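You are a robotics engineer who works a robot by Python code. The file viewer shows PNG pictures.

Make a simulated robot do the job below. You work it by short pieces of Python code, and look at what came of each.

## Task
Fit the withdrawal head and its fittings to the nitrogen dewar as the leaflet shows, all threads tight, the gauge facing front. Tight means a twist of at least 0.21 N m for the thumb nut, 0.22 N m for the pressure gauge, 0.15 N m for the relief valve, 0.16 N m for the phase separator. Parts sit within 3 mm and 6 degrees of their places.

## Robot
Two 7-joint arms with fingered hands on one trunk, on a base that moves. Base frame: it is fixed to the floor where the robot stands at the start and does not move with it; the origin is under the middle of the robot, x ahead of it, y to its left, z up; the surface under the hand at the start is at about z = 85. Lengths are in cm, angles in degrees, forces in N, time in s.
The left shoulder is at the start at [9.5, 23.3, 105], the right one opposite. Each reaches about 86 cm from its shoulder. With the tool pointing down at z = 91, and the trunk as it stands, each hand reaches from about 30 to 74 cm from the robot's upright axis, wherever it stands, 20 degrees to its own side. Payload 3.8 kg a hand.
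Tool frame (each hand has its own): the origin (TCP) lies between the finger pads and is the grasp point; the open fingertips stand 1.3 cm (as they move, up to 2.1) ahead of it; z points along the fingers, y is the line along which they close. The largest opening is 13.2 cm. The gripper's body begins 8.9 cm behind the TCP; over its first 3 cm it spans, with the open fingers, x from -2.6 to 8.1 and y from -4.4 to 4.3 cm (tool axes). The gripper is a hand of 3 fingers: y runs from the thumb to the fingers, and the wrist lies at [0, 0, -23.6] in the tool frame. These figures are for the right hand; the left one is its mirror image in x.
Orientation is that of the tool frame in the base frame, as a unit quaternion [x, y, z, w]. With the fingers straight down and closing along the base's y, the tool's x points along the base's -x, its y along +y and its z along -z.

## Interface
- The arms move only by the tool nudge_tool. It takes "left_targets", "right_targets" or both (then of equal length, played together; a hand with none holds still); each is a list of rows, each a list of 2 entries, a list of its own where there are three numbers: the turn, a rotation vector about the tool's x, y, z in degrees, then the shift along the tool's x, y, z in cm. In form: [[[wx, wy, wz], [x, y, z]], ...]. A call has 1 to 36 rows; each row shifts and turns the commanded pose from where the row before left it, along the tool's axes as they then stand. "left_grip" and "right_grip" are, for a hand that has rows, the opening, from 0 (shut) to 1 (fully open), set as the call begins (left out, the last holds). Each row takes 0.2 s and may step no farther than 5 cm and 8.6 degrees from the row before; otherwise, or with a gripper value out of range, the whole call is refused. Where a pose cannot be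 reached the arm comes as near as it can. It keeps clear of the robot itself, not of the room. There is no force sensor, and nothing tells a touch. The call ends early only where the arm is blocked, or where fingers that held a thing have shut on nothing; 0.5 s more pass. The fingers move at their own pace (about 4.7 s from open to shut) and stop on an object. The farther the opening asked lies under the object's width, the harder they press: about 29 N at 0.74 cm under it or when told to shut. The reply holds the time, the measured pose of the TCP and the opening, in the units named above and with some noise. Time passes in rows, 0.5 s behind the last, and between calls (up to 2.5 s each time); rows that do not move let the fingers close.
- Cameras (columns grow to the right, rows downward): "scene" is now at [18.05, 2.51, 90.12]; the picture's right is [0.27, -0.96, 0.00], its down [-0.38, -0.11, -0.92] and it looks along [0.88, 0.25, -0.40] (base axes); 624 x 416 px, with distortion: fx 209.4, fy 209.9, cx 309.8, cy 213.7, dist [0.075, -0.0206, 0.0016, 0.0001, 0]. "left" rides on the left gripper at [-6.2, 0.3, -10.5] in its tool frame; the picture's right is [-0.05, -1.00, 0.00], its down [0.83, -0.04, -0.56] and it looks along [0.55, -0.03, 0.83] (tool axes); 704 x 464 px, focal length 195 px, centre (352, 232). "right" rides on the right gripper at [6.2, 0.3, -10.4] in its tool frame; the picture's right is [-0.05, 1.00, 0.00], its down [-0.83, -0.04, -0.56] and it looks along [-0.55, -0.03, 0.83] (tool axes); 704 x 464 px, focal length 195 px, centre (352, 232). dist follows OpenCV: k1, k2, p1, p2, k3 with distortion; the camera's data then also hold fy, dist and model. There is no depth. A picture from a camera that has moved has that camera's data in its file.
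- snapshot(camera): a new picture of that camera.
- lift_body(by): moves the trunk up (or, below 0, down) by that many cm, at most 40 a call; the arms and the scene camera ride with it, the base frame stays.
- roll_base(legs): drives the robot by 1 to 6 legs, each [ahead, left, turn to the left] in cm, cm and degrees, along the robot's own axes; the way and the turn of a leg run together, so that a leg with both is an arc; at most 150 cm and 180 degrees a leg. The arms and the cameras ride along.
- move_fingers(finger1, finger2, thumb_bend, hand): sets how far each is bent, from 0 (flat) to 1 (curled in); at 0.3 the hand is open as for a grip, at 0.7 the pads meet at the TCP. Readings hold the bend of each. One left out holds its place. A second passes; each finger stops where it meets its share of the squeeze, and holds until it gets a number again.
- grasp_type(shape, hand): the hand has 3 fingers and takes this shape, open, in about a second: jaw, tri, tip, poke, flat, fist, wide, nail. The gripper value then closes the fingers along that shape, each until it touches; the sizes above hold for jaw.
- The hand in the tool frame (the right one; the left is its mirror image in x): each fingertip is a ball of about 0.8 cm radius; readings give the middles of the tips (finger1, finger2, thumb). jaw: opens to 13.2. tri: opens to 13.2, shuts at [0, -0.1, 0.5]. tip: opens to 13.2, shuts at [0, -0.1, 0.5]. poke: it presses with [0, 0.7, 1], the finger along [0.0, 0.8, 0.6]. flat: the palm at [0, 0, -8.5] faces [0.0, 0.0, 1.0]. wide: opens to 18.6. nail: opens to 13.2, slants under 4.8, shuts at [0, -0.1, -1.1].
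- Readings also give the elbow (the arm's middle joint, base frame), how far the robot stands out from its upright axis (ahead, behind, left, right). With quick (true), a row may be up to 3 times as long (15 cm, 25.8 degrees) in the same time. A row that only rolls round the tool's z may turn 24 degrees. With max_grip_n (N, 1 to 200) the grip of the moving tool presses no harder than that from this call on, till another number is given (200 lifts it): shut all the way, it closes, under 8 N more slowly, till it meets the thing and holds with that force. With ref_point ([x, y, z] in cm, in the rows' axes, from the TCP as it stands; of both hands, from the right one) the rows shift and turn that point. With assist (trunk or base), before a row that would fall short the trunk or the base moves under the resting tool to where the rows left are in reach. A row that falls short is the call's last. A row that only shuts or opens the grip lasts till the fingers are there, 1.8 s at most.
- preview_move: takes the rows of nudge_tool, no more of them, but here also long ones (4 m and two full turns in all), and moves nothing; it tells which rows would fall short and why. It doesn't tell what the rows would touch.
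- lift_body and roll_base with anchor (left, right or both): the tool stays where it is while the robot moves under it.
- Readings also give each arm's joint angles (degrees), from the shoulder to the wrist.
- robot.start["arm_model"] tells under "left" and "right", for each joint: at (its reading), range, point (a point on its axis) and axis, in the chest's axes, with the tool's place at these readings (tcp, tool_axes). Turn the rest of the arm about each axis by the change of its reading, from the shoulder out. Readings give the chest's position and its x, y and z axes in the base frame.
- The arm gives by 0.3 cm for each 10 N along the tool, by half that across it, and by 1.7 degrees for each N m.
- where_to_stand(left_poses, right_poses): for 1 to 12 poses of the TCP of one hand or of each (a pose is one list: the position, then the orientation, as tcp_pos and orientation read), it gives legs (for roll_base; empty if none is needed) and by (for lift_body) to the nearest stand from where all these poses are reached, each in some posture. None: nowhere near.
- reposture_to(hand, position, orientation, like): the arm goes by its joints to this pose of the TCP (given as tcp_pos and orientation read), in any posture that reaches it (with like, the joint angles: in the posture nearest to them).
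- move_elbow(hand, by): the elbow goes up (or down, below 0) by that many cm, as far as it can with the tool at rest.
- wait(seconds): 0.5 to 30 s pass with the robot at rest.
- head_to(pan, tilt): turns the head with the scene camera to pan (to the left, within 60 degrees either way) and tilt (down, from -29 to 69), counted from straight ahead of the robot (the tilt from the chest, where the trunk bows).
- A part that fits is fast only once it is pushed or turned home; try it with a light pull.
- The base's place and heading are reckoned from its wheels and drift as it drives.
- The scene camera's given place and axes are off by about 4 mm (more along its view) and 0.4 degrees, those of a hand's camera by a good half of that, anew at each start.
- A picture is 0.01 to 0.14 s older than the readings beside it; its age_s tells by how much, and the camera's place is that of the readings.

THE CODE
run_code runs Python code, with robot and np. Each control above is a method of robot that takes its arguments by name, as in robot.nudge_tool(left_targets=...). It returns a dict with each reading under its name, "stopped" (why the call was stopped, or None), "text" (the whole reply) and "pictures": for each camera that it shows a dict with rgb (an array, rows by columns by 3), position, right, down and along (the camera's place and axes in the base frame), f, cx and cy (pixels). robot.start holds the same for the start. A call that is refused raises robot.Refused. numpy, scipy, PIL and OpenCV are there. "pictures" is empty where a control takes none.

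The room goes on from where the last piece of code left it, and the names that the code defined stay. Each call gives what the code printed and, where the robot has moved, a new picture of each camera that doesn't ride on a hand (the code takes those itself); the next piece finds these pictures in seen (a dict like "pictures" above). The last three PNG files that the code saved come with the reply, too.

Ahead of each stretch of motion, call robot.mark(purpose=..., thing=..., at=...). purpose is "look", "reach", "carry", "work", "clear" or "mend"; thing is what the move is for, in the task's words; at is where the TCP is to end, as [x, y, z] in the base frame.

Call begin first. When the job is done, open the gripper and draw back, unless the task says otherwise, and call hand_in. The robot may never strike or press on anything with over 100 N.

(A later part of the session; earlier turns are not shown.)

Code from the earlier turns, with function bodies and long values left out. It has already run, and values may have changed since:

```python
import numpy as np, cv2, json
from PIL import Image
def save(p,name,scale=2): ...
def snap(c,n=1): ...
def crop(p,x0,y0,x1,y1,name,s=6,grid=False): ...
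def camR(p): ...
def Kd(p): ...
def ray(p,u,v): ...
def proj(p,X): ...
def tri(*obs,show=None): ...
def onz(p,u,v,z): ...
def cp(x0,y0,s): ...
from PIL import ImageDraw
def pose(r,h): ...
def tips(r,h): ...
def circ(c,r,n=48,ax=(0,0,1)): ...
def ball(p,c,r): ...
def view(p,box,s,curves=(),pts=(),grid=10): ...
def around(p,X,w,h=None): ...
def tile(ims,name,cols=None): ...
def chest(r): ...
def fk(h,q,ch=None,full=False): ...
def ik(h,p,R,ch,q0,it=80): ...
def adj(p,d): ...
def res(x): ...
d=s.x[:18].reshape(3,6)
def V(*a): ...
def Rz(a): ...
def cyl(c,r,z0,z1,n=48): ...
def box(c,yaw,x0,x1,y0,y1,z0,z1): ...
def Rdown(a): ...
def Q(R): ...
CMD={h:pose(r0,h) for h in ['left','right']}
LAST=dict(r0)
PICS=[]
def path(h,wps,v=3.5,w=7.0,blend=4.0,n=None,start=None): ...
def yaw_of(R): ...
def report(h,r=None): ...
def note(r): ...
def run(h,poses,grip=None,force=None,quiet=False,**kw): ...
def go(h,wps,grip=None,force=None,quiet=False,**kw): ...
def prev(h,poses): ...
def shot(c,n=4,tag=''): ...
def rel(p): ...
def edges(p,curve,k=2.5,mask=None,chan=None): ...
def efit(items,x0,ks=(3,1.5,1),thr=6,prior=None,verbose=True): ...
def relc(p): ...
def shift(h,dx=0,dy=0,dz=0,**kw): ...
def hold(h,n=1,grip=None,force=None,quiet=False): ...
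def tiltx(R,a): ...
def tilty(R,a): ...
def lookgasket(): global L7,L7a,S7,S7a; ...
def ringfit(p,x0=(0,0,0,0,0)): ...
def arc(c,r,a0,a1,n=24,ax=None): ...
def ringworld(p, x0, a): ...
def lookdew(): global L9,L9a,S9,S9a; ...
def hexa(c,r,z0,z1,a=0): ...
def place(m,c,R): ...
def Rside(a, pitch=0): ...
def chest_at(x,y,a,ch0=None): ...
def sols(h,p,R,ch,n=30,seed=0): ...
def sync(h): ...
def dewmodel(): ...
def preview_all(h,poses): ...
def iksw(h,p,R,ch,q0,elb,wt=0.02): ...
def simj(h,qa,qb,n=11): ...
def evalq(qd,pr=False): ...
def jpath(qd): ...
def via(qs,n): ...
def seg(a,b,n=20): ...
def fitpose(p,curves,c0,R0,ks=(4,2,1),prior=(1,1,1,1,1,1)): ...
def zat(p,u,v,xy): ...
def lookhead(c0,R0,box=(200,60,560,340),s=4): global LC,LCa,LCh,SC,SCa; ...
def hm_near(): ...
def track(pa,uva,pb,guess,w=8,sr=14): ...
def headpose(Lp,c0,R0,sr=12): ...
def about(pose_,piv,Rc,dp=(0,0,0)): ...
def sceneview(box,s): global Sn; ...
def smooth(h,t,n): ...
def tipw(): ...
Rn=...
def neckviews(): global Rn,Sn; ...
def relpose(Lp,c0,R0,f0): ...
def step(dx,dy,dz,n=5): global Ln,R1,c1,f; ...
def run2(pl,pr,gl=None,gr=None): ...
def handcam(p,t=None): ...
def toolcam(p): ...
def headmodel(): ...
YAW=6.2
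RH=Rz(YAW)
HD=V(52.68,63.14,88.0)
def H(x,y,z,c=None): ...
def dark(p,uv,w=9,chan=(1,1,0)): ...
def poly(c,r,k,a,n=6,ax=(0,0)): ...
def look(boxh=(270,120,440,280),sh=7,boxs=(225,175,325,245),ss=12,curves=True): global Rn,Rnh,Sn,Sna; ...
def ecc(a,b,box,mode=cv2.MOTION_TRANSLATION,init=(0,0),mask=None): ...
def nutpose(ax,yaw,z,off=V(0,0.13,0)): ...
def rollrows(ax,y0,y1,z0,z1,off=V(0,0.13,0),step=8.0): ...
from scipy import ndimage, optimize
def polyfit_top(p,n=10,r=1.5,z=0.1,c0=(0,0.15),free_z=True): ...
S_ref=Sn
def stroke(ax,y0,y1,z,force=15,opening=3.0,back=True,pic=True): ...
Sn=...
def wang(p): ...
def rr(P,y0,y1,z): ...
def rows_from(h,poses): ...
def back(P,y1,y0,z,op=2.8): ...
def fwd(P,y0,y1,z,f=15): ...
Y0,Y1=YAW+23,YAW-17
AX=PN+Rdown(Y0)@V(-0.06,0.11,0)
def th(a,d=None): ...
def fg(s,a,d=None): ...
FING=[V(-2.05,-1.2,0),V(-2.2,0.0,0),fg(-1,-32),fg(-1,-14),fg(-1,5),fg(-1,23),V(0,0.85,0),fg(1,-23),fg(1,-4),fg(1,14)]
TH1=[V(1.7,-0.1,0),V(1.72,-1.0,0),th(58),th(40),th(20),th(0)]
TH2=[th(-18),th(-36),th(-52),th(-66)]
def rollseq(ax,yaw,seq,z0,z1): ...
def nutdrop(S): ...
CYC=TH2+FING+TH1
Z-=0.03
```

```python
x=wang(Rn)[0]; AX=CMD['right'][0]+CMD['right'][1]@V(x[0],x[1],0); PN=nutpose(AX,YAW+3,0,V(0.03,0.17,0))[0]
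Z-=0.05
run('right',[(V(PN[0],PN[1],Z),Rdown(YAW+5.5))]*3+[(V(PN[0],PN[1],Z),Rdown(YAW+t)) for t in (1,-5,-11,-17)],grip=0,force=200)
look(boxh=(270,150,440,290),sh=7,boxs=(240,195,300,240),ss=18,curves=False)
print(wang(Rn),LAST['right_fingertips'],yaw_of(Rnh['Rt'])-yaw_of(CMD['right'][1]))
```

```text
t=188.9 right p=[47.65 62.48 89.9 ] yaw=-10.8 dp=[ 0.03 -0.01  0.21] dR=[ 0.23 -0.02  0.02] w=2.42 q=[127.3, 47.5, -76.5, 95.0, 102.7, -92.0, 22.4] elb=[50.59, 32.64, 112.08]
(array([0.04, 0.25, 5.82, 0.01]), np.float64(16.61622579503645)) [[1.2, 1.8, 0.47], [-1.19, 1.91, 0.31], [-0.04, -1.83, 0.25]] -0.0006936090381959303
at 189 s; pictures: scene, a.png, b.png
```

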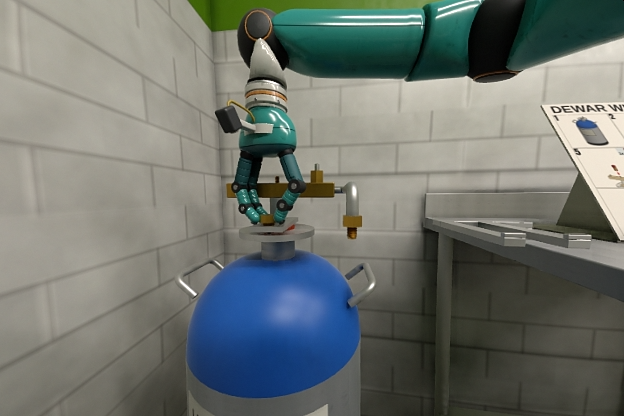

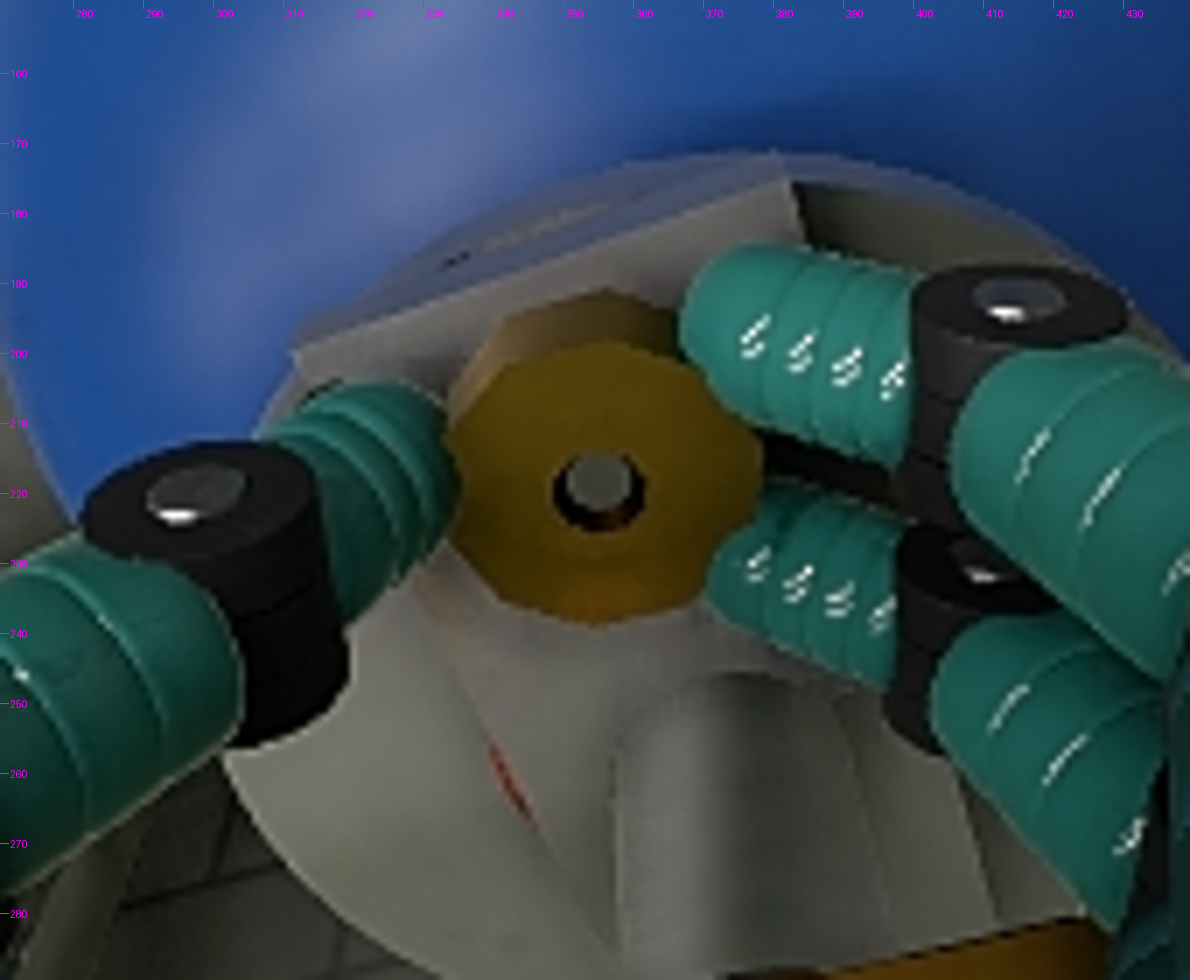

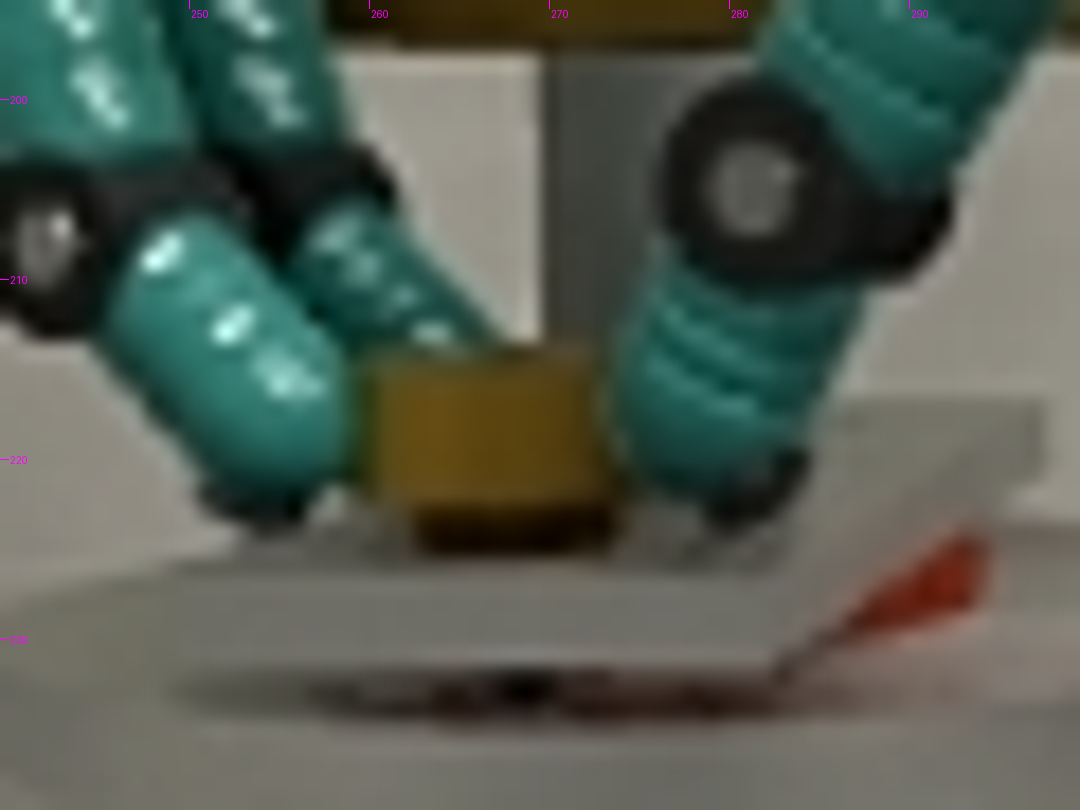

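```python
Z-=0.1
def tighten(PN,Y0,Y1,n,f=200,first_back=True):
    for i in range(n):
        if i or first_back: back(PN,Y1,Y0,Z)
        p=shot('right',1); x0,w0=wang(p)
        fwd(PN,Y0,Y1,Z-0.02,f)
        p=shot('right',1); x1,w1=wang(p); slip=(x0[2]-x1[2]+8)%36-8
        dy=yaw_of(handcam(p)['Rt'])-Y1
        print(LAST['t'],x0,x1,'w %.1f %.1f slip %.1f defl %.2f'%(w0,w1,slip,dy),LAST['right_joint angles'][6],LAST['right_fingertips'])
        if slip>7 or dy>0.45: break
tighten(PN,Y0,Y1,3)
look(boxh=(270,150,440,290),sh=7,boxs=(240,195,300,240),ss=18,curves=False)
```

```text
192.0 [ 0.84  0.08 32.74 -1.39] [ 0.3   0.22 12.84 -0.29] w 3.4 23.4 slip 19.9 defl 0.19 22.7 [[1.23, 1.23, 0.4], [-1.17, 1.93, 0.4], [-0.03, -1.78, 0.28]]
at 192 s; pictures: scene, a.png, b.png
```

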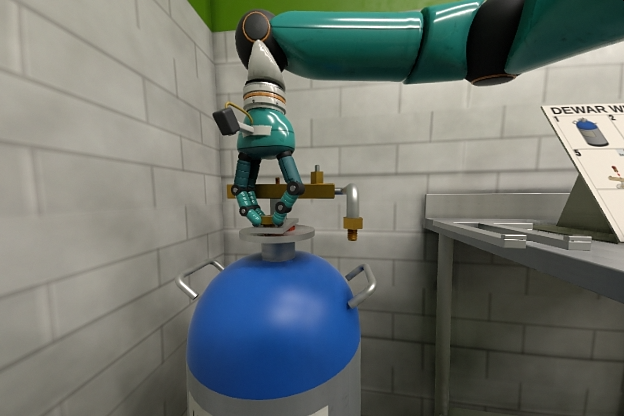

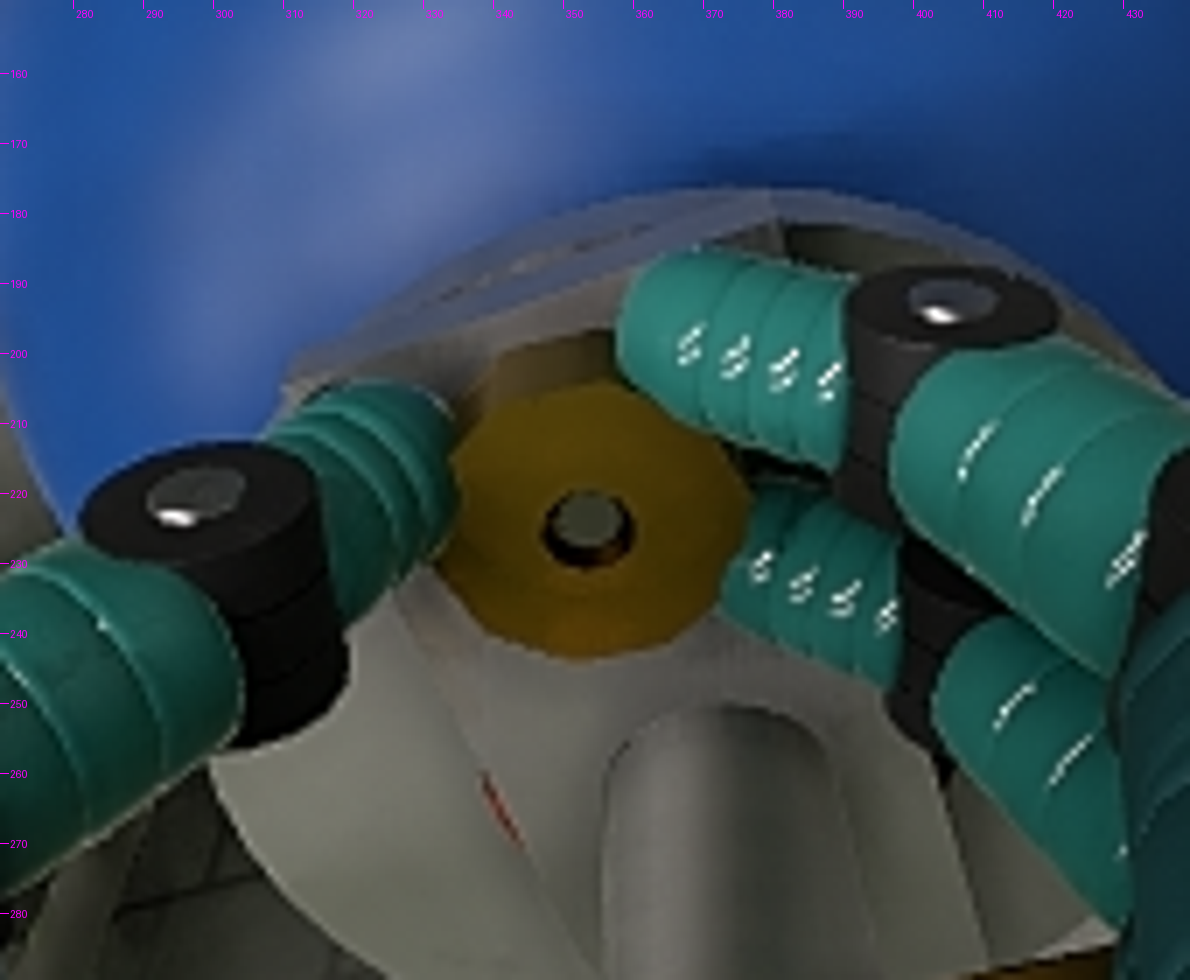

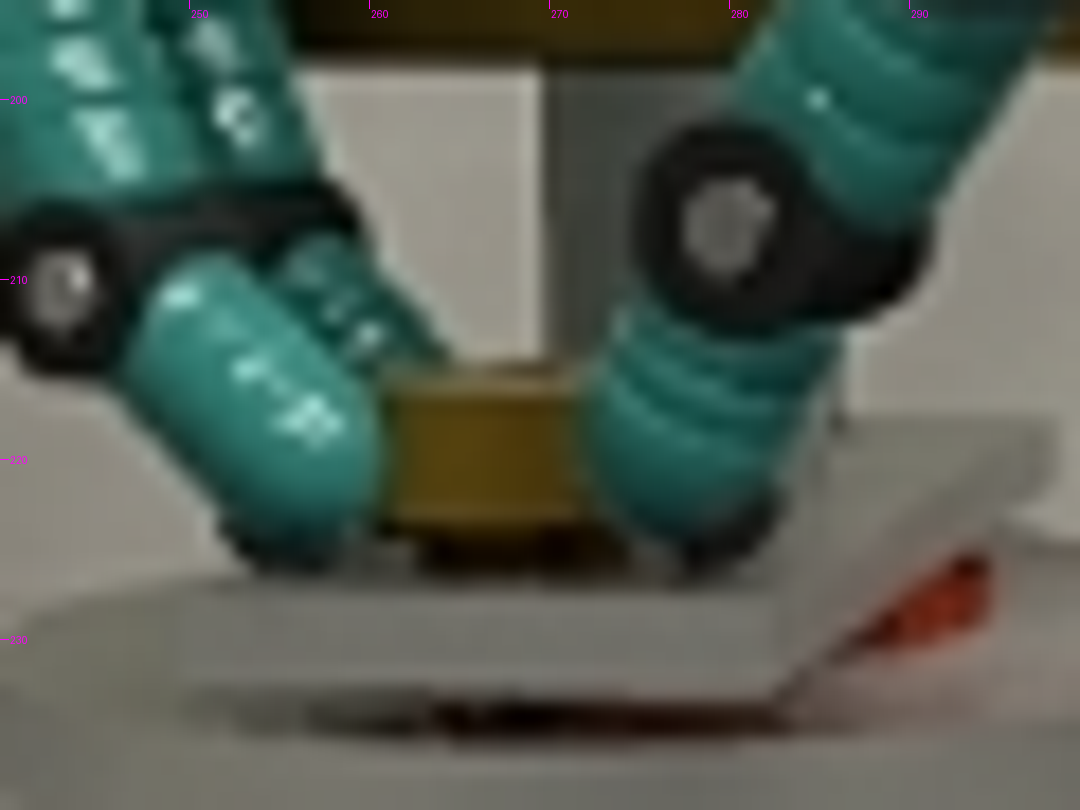

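```python
def holepx(p,g=(354,220),w=12):
    im=p['rgb'].astype(float); L=ndimage.gaussian_filter(im.sum(2),0.7); x0,y0=int(g[0])-w,int(g[1])-w
    a=np.linspace(0,2*np.pi,24,endpoint=False); best=None
    for v in np.arange(y0,y0+2*w,0.5):
        for u in np.arange(x0,x0+2*w,0.5):
            def ring(r): return np.stack([ndimage.map_coordinates(im[...,k],[v+0.87*r*np.sin(a),u+r*np.cos(a)],order=1) for k in range(3)],1)
            if (u*2)%2 or (v*2)%2: continue
            o=ring(8.5); i=ring(5.0); s=np.mean(np.minimum(np.linalg.norm(o-i,axis=1),50))-3*np.linalg.norm(o.std(0))
            if best is None or s>best[0]: best=(s,u,v)
    return best[1:]
def wang(p,g=(354,220)):
    uv=holepx(p,g); q=toolcam(p); c=onz(q,uv,-0.05)
    x=polyfit_top(p,c0=c[:2],z=-0.05)[0]; return x,(x[2]-yaw_of(handcam(p)['Rt']))%36
for p in PICS[-8:]:
    if p['cam']=='right': print(p['rd']['t'],holepx(p),wang(p),p['rd']['right_tcp_pos'],p['cmd']['right'][0])
tile([view(p,(310,180,400,260),6) for p in PICS[-8:] if p['cam']=='right'][1:4]).save('a.png') if False else None
```

```text
Traceback (most recent call last):
  File "code92", line 15, in <module>
    if p['cam']=='right': print(p['rd']['t'],holepx(p),wang(p),p['rd']['right_tcp_pos'],p['cmd']['right'][0])
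                                                       ~~~~^^^
  File "code92", line 12, in wang
    uv=holepx(p,g); q=toolcam(p); c=onz(q,uv,-0.05)
                                    ~~~^^^^^^^^^^^^
TypeError: onz() missing 1 required positional argument: 'z'
at 192 s; pictures: none, as the robot has not moved
```

```python
def wang(p,g=(354,220)):
    uv=holepx(p,g); q=toolcam(p); c=onz(q,uv[0],uv[1],-0.05)
    x=polyfit_top(p,c0=c[:2],z=-0.05)[0]; return x,(x[2]-yaw_of(handcam(p)['Rt']))%36
for p in PICS[-8:]:
    if p['cam']=='right': print(p['rd']['t'],holepx(p),wang(p),p['rd']['right_tcp_pos'],p['cmd']['right'][0])
```

```text
187.1 (np.float64(356.0), np.float64(218.0)) (array([0.12, 0.3 , 4.61, 0.13]), np.float64(29.140915900977063)) [47.8, 62.24, 90.0] [47.74 62.38 89.74]
188.9 (np.float64(355.0), np.float64(220.0)) (array([0.04, 0.25, 5.82, 0.01]), np.float64(16.616784961547513)) [47.65, 62.48, 89.9] [47.62 62.49 89.69]
190.2 (np.float64(353.0), np.float64(223.0)) (array([-0.17,  0.14, 10.28, -0.07]), np.float64(16.97389716917055)) [47.58, 62.3, 89.77] [47.62 62.49 89.59]
192.0 (np.float64(353.0), np.float64(225.0)) (array([-0.29,  0.13,  6.81, -0.09]), np.float64(17.41379048177013)) [47.36, 62.62, 89.7] [47.62 62.49 89.57]
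192.0 (np.float64(353.0), np.float64(225.0)) (array([-0.31,  0.12,  9.51, -0.08]), np.float64(20.114262649915375)) [47.36, 62.62, 89.7] [47.62 62.49 89.57]
at 192 s; pictures: none, as the robot has not moved
```

```python
PN=PN+Rdown(YAW)@V(-0.2,0,0); Z+=0.03
tighten(PN,Y0,Y1,3)
look(boxh=(270,150,440,290),sh=7,boxs=(240,195,300,240),ss=18,curves=False); print(wang(Rn))
```

```text
195.3 [0.12 0.11 9.57 0.  ] [ 0.11  0.14  8.7  -0.04] w 16.3 19.4 slip 0.9 defl 0.09 22.0 [[1.22, 1.51, 0.44], [-1.21, 1.85, 0.39], [0.01, -1.79, 0.23]]
198.2 [ 0.12  0.16 10.1   0.04] [0.12 0.17 9.88 0.02] w 17.1 20.7 slip 0.2 defl -0.04 22.3 [[1.3, 1.68, 0.4], [-1.22, 1.73, 0.44], [-0.03, -1.82, 0.21]]
201.0 [ 0.12  0.17 11.15  0.08] [ 0.11  0.2  12.61  0.02] w 18.3 23.8 slip -1.5 defl -0.38 22.6 [[1.21, 1.7, 0.39], [-1.21, 1.8, 0.38], [0.05, -1.76, 0.34]]
(array([ 0.11,  0.2 , 12.61,  0.02]), np.float64(23.792208985322237))
at 201 s; pictures: scene, a.png, b.png
```

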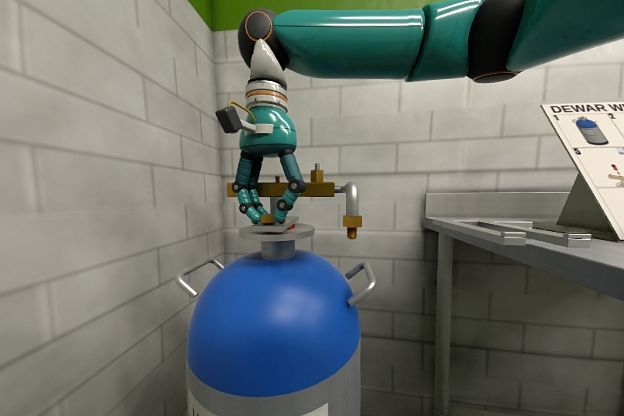

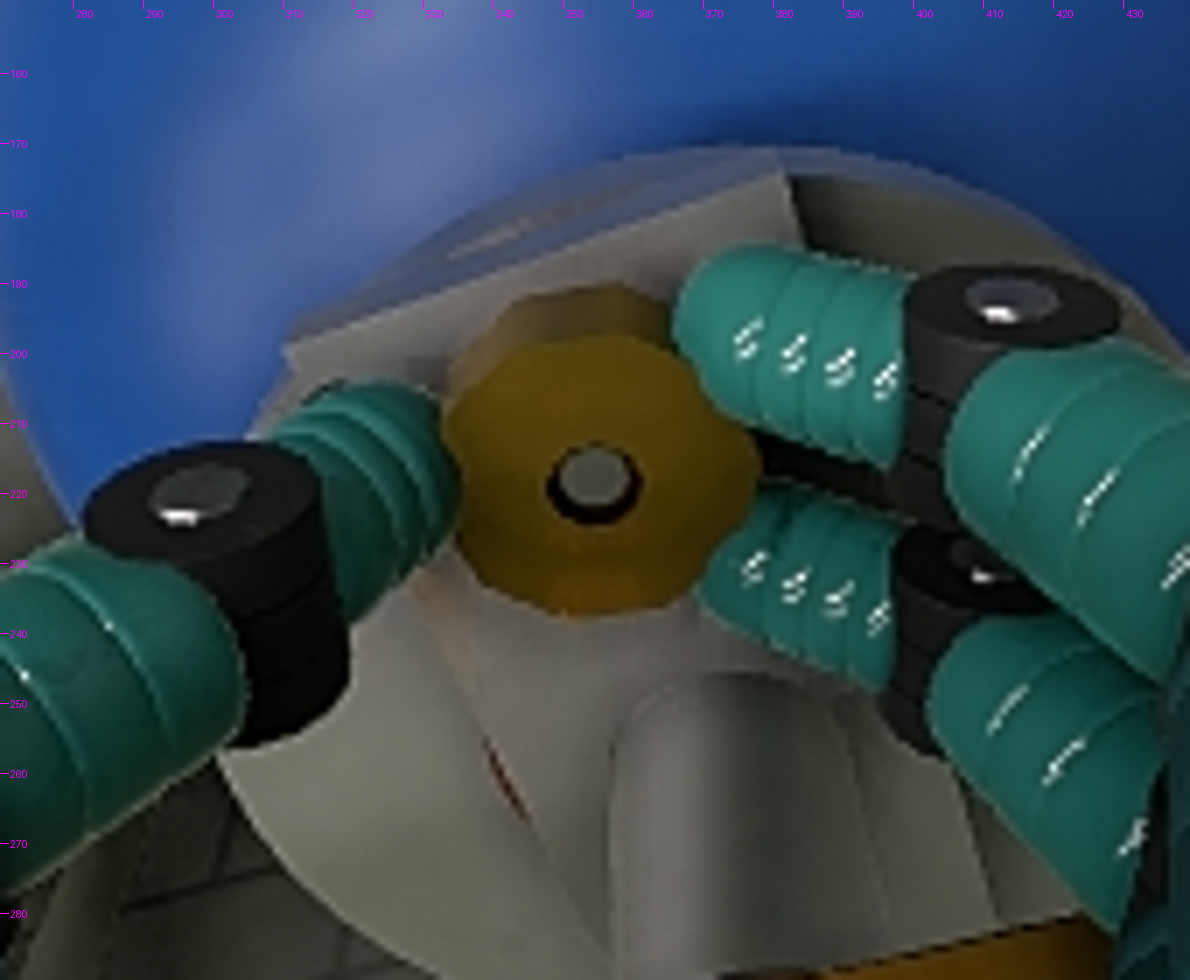

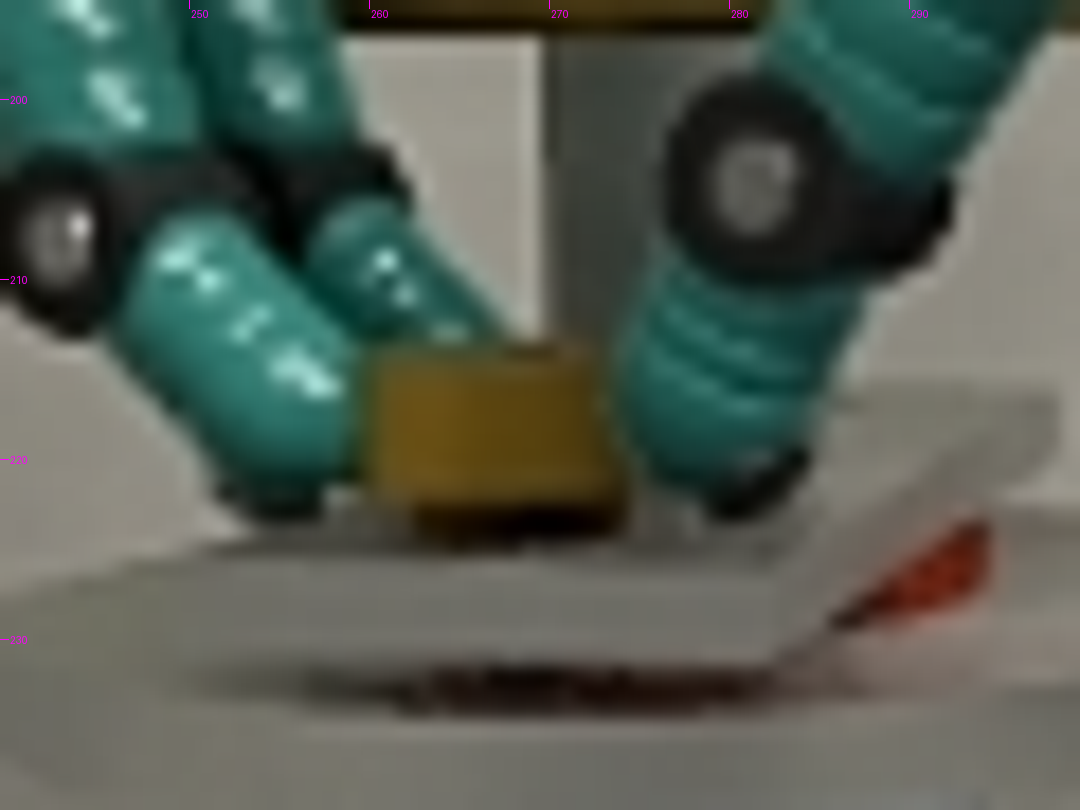

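```python
for p in PICS[S_ref['id']:]:
    if p['cam']=='scene' and p['rd']['t']>155:
        a=ecc(S_ref,p,(238,238,318,262),init=(0,-4))[0]
        o=ecc(S_ref,p,(335,205,368,248),init=(0,-7))[0]; b=ecc(S_ref,p,(308,163,345,203),init=(0,-4))[0]
        n=ecc(S_ref,p,(262,211,272,226),init=(a[0],a[1]+2))[0]
        print(p['rd']['t'],'cam z %.2f'%p['position'][2],'flange',a,'outlet',o-a,'bar',b-a,'nut',(n-a)/6.5)
ps=[p for p in PICS[S_ref['id']:] if p['cam']=='right' and p['rd']['t']>170]
W=Image.new('RGB',(300*5,300*3))
for i,p in enumerate(ps[:15]):
    u,v=holepx(p); im=view(p,(u-10,v-10,u+10,v+10),15,grid=0); ImageDraw.Draw(im).text((2,2),str(p['rd']['t'])); W.paste(im,(300*(i%5),300*(i//5)))
W.save('a.png')
```

```text
157.2 cam z 92.79 flange [-0.13 -4.65] outlet [-0.17 -2.93] bar [-0.03  0.57] nut [-0.01  0.08]
157.2 cam z 92.79 flange [-0.14 -4.66] outlet [-0.16 -2.92] bar [-0.    0.58] nut [-0.01  0.09]
159.9 cam z 92.63 flange [-0.37 -5.6 ] outlet [-0.31 -3.74] bar [0.05 0.58] nut [-0.09  0.04]
163.5 cam z 92.63 flange [-0.17 -5.67] outlet [-0.2  -3.67] bar [0.04 0.53] nut [-0.03  0.11]
172.8 cam z 92.67 flange [-0.16 -5.39] outlet [-0.19 -3.4 ] bar [0.02 0.61] nut [-0.06  0.26]
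182.1 cam z 92.70 flange [-0.14 -5.3 ] outlet [-0.11 -3.29] bar [0.02 0.59] nut [-0.04  0.38]
187.1 cam z 92.80 flange [-0.03 -4.56] outlet [-0.13 -2.9 ] bar [-0.03  0.58] nut [-0.02  0.42]
188.9 cam z 92.75 flange [-0.12 -4.89] outlet [-0.16 -3.16] bar [0.08 0.55] nut [0.1  0.31]
192.0 cam z 92.92 flange [ 0.15 -3.77] outlet [ 0.11 -2.31] bar [0.06 0.5 ] nut [0.09 0.38]
201.0 cam z 92.64 flange [ 0.03 -5.54] outlet [-0.34 -2.4 ] bar [0.15 0.67] nut [ 0.07 -0.03]
at 201 s; pictures: a.png
```

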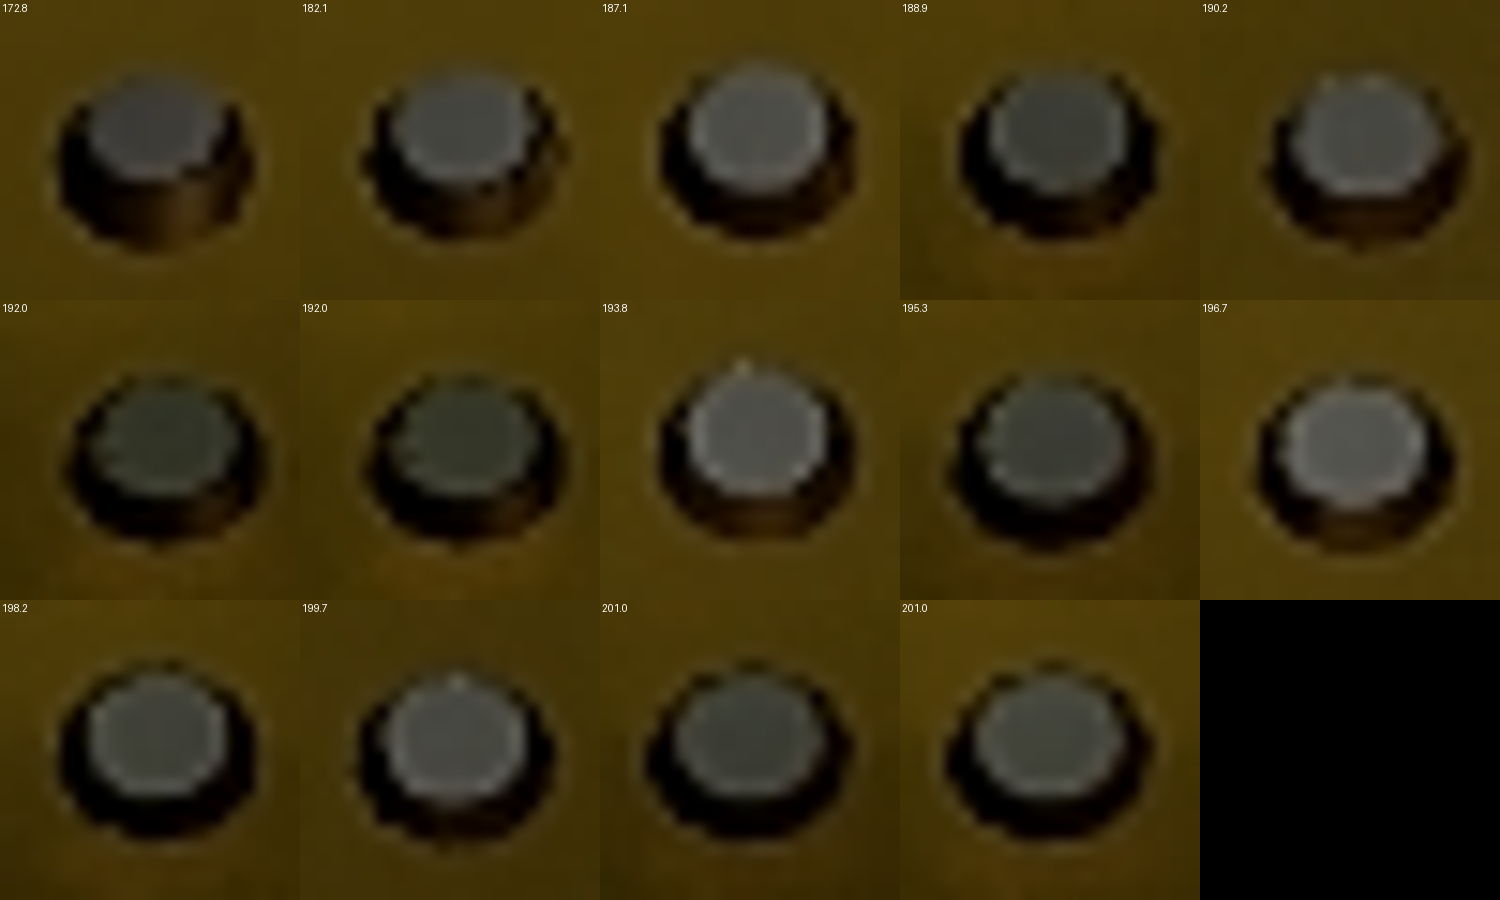

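```python
def outletdip(p):
    a=ecc(S_ref,p,(238,238,318,262),init=(0,-4))[0]; o=ecc(S_ref,p,(335,205,368,248),init=(0,a[1]*1.63+1))[0]
    return (o[1]-a[1]*1.635)*0.093
def back(P,y1,y0,z,op=2.9): run('right',[CMD['right']]+rr(P,y1,y0,z),grip=op,quiet=True)
PN=PN+Rdown(YAW)@V(0.06,0,0)
for k in range(2):
    back(PN,Y1,Y0,Z); x0,w0=wang(shot('right',1))
    fwd(PN,Y0,Y1,Z-0.02,200); S=shot('scene',2); p=shot('right',1); x1,w1=wang(p); slip=(x0[2]-x1[2]+8)%36-8
    print(LAST['t'],x0,x1,'w %.1f %.1f slip %.1f defl %.2f'%(w0,w1,slip,yaw_of(handcam(p)['Rt'])-Y1),LAST['right_joint angles'][6],LAST['right_fingertips'],'dip %.2f'%outletdip(S))
    if slip>5: break
look(boxh=(270,150,440,290),sh=7,boxs=(230,160,375,255),ss=9,curves=False); print(wang(Rn))
```

```text
204.6 [ 0.03  0.19 17.07  0.03] [ 0.05  0.17 15.43  0.05] w 24.0 26.6 slip 1.6 defl -0.36 22.7 [[1.19, 1.69, 0.43], [-1.16, 1.77, 0.41], [-0.01, -1.86, 0.32]] dip 0.22
207.9 [ 0.03  0.18 20.89  0.08] [ 0.05  0.2  21.42  0.03] w 27.5 32.4 slip -0.5 defl -0.15 22.4 [[1.17, 1.63, 0.38], [-1.19, 1.83, 0.4], [0.05, -1.84, 0.16]] dip 0.39
(array([ 0.05,  0.2 , 21.42,  0.03]), np.float64(32.36709791042581))
at 208 s; pictures: scene, a.png, b.png
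```

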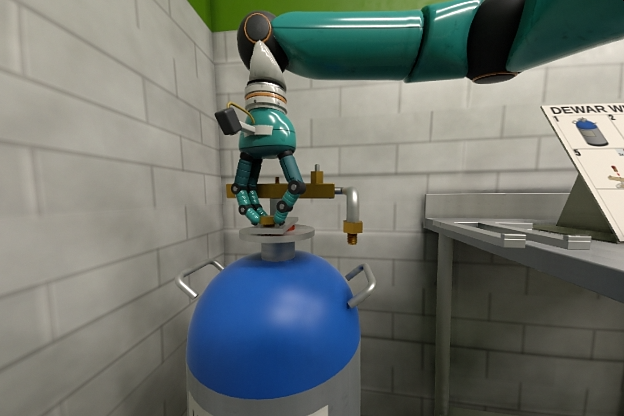

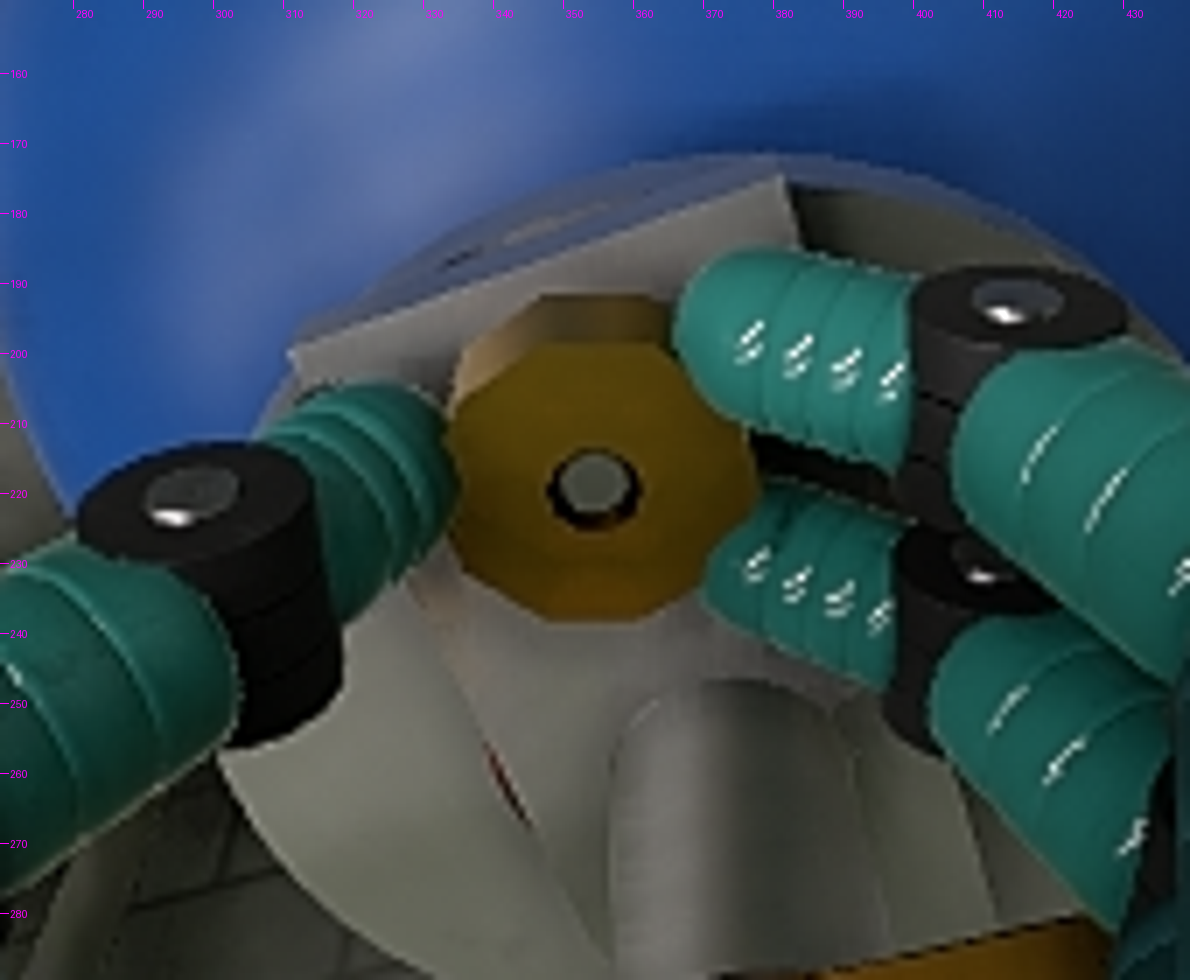

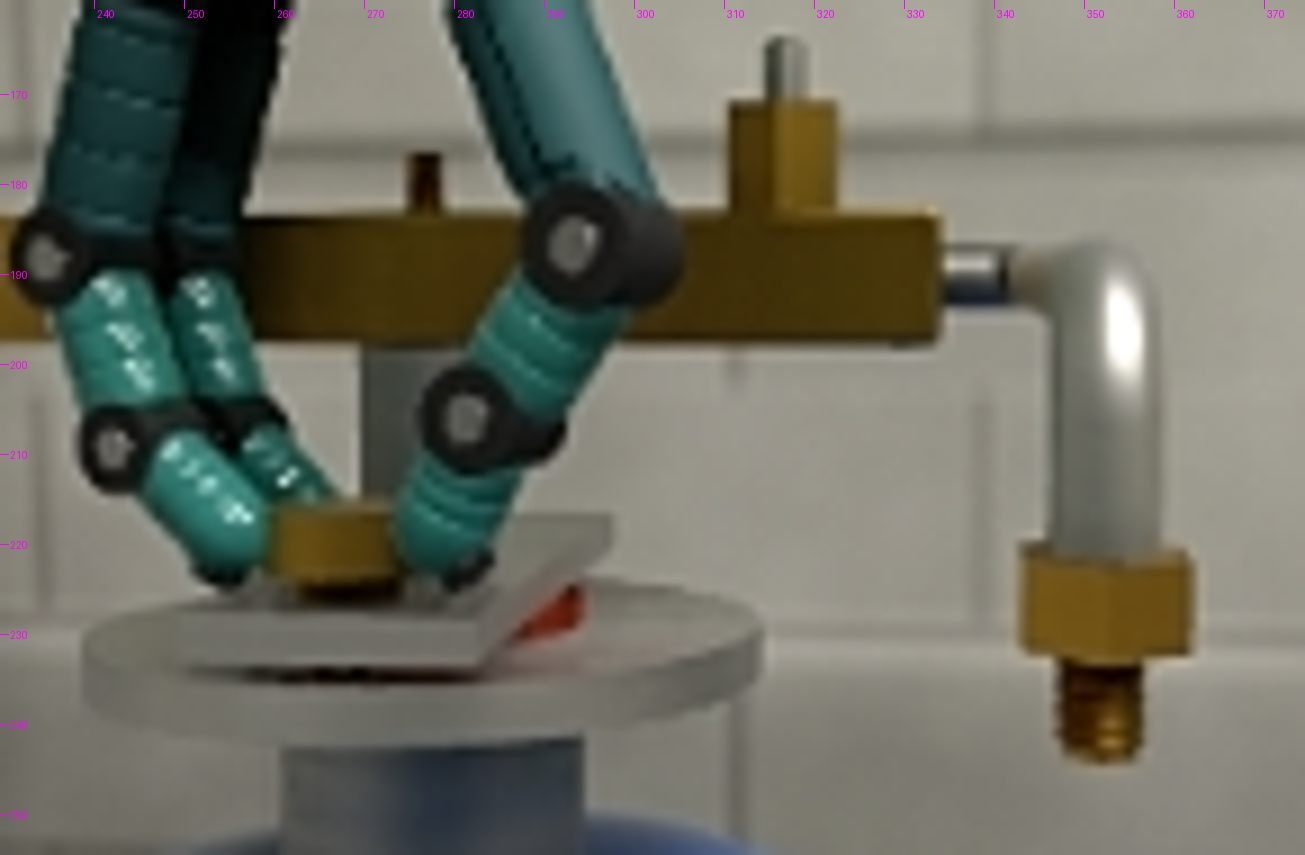

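```python
N2=V(50.95,-19.9,87.45)
p0,R0=CMD['right']
wps=[(p0+V(-0.7,0,7),Rdown(YAW-10)),(V(45,58,102),Rdown(-8)),(V(48,20,103),Rdown(-18)),(V(50.7,-17,100),Rdown(-29)),(N2+V(0,0,7),Rdown(-30))]
ps=path('right',wps,v=4.5,blend=5); print(len(ps)); prev('right',ps)
ch=chest(LAST); q=np.array(LAST['right_joint angles'])
for p,R in ps[::4]+[ps[-1]]:
    o=ik('right',p,R,ch,q); q=o[0] if isinstance(o,tuple) else o; print(p,np.round(q))
```

```text
23
every row is in reach
[47.58 62.51 91.39] [128.  47. -76.  94. 104. -94.  20.]
[ 45.35  53.54 102.12] [ 136.   61.  -68.  104.  116. -104.   23.]
[ 46.76  35.66 102.59] [ 131.   94.  -63.  121.  123. -108.   13.]
[ 48.16  17.79 102.78] [ 125.  125.  -62.  119.  121. -113.  -16.]
[ 49.46  -0.04 101.37] [ 119.  141.  -71.   99.  109. -112.  -50.]
[ 50.72 -17.2   98.89] [ 118.  136.  -81.   61.   97. -108.  -82.]
[ 50.95 -19.9   94.45] [ 121.  135.  -92.   57.   98. -101.  -86.]
at 208 s; pictures: scene
```

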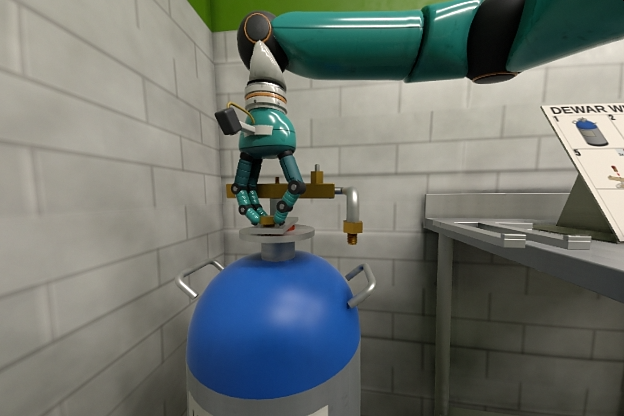

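```python
robot.mark(purpose='reach',thing='thumb nut',at=N2.tolist())
FRONT=dict(PN=PN.copy(),Z=Z,AX=AX.copy())
s1=(p0+V(0,0,0.05),Rdown(YAW-14))
wps=[(p0+V(-0.7,0,7),Rdown(YAW-10)),(V(45,58,102),Rdown(-10)),(V(48,20,103),Rdown(-35)),(V(50.7,-17,100),Rdown(-58)),(N2+V(0,0,6),Rdown(-60))]
run('right',[CMD['right'],s1]+path('right',wps,v=4.5,blend=5,start=s1),grip=4.4)
Rn=shot('right'); Rnh=handcam(Rn)
view(Rnh,(0,0,704,464),2,cyl(V(N2[0],N2[1],0),1.5,86.1,87.15),grid=50).save('a.png')
view(Rnh,around(Rnh,N2,40),12,cyl(V(N2[0],N2[1],0),1.5,86.1,87.15)).save('b.png')
```

```text
t=214.4 right p=[ 50.73 -19.88  93.55] yaw=-60.2 dp=[-0.22  0.02  0.1 ] dR=[ 0.27  0.24 -0.16] w=4.41 q=[111.9, 134.8, -93.2, 57.0, 107.2, -96.1, -56.9] elb=[26.04, -3.91, 113.34]
at 214 s; pictures: scene, a.png, b.png
```

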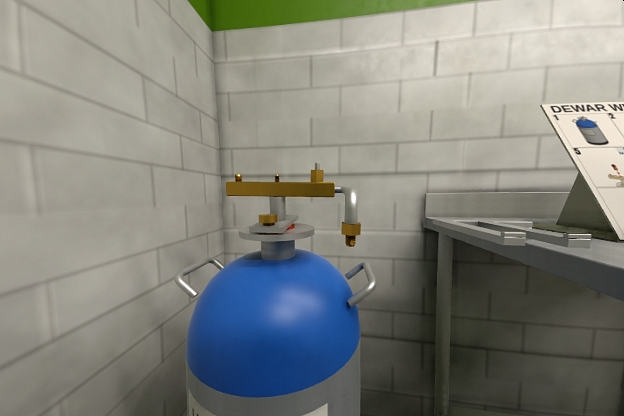

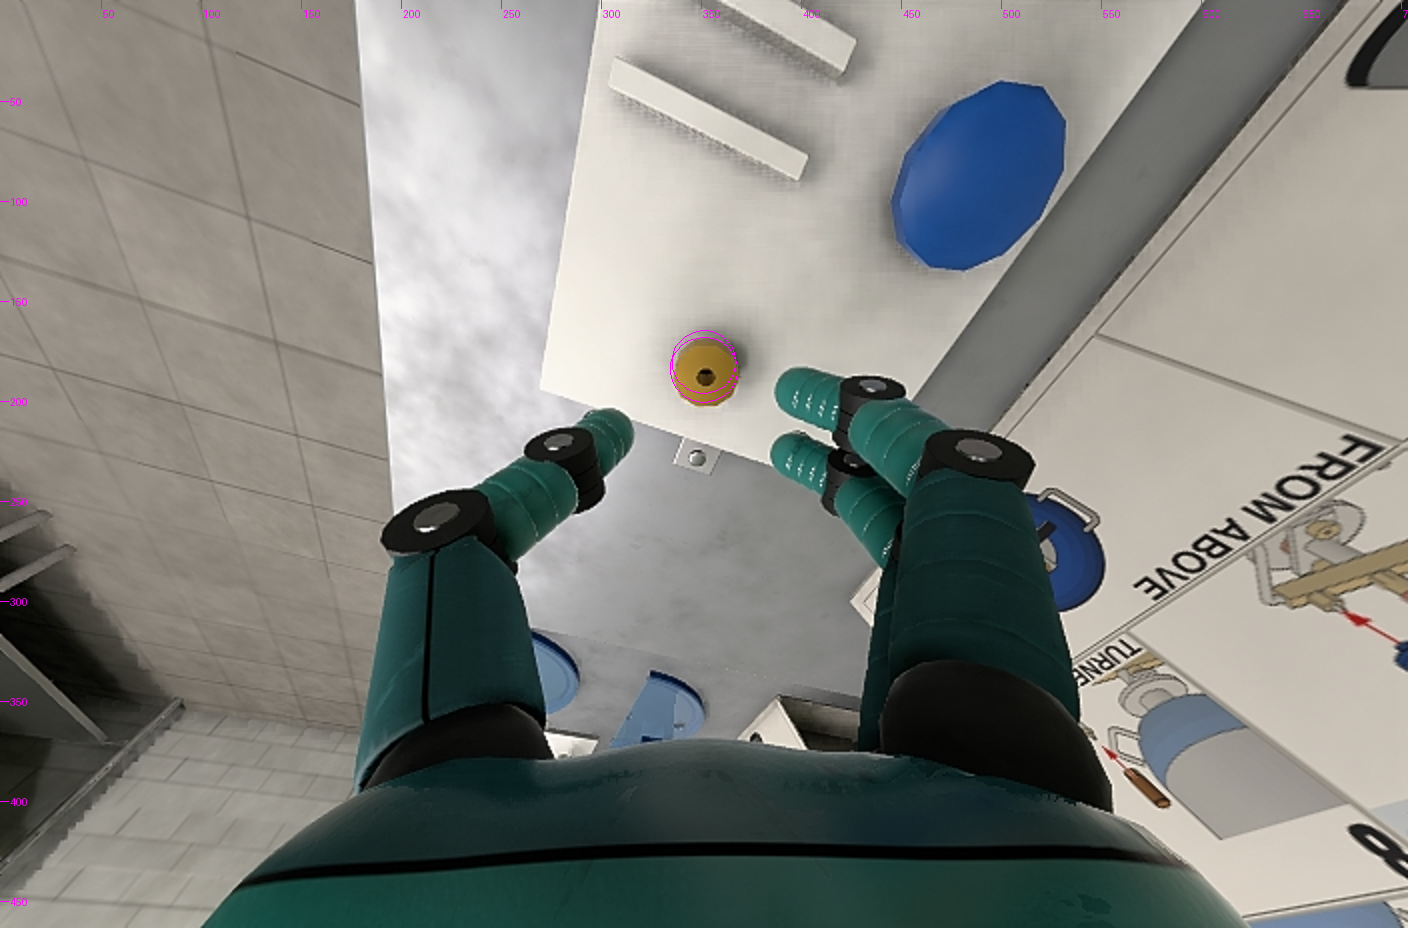

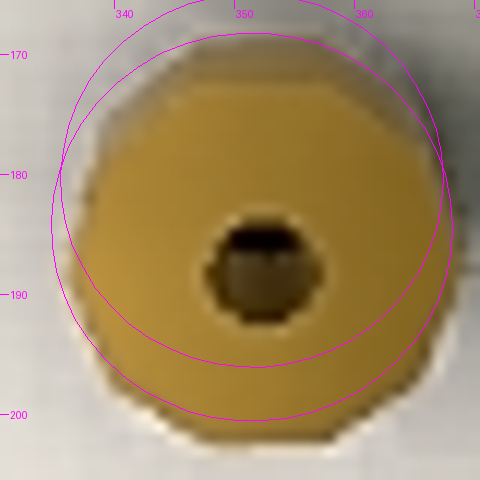

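```python
c=onz(toolcam(Rn),352.5,188.0,6.25); x,s,_=polyfit_top(Rn,c0=c[:2],z=6.25); print(c,x,s)
p0,R0=CMD['right']; NW=p0+R0@c; print(NW)
tg=nutpose(NW,-60,87.42)
run('right',smooth('right',tg,5),grip=3.6)
p=shot('right',1); print(wang(p))
hold('right',1,grip=0,force=15)
Rn=shot('right'); print(wang(Rn),LAST['right_fingertips'])
view(Rn,(270,150,440,290),7).save('a.png')
Sfree=shot('scene'); view(adj(Sfree,d[0]),(215,150,375,260),8,place(headmodel(),HD,RH)).save('b.png'); print(outletdip(Sfree))
```

```text
[-0.28  0.09  6.25] [-0.25  0.09 20.15  6.13] 71.57916724882513
[ 51.17 -20.1   87.2 ]
t=215.7 right p=[ 50.97 -20.16  87.31] yaw=-60.2 dp=[-0.08  0.01 -0.11] dR=[ 0.17  0.3  -0.16] w=3.63 q=[116.3, 135.2, -106.1, 60.7, 110.0, -86.6, -56.2] elb=[26.0, -4.51, 111.9]
(array([ 0.11,  0.06, 18.85, -0.08]), np.float64(7.022341728630096))
t=217.0 right p=[ 50.97 -20.17  87.31] yaw=-60.3 dp=[-0.08 -0.   -0.11] dR=[ 0.17  0.3  -0.26] w=2.21 q=[116.3, 135.2, -106.1, 60.7, 110.0, -86.6, -56.2] elb=[25.55, -4.39, 111.78]
(array([ 0.06,  0.1 , 18.6 , -0.01]), np.float64(6.784262770300842)) [[1.21, 1.67, 0.52], [-1.21, 1.83, 0.55], [0.05, -1.88, 0.22]]
0.757560955581665
at 217 s; pictures: scene, a.png, b.png
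```

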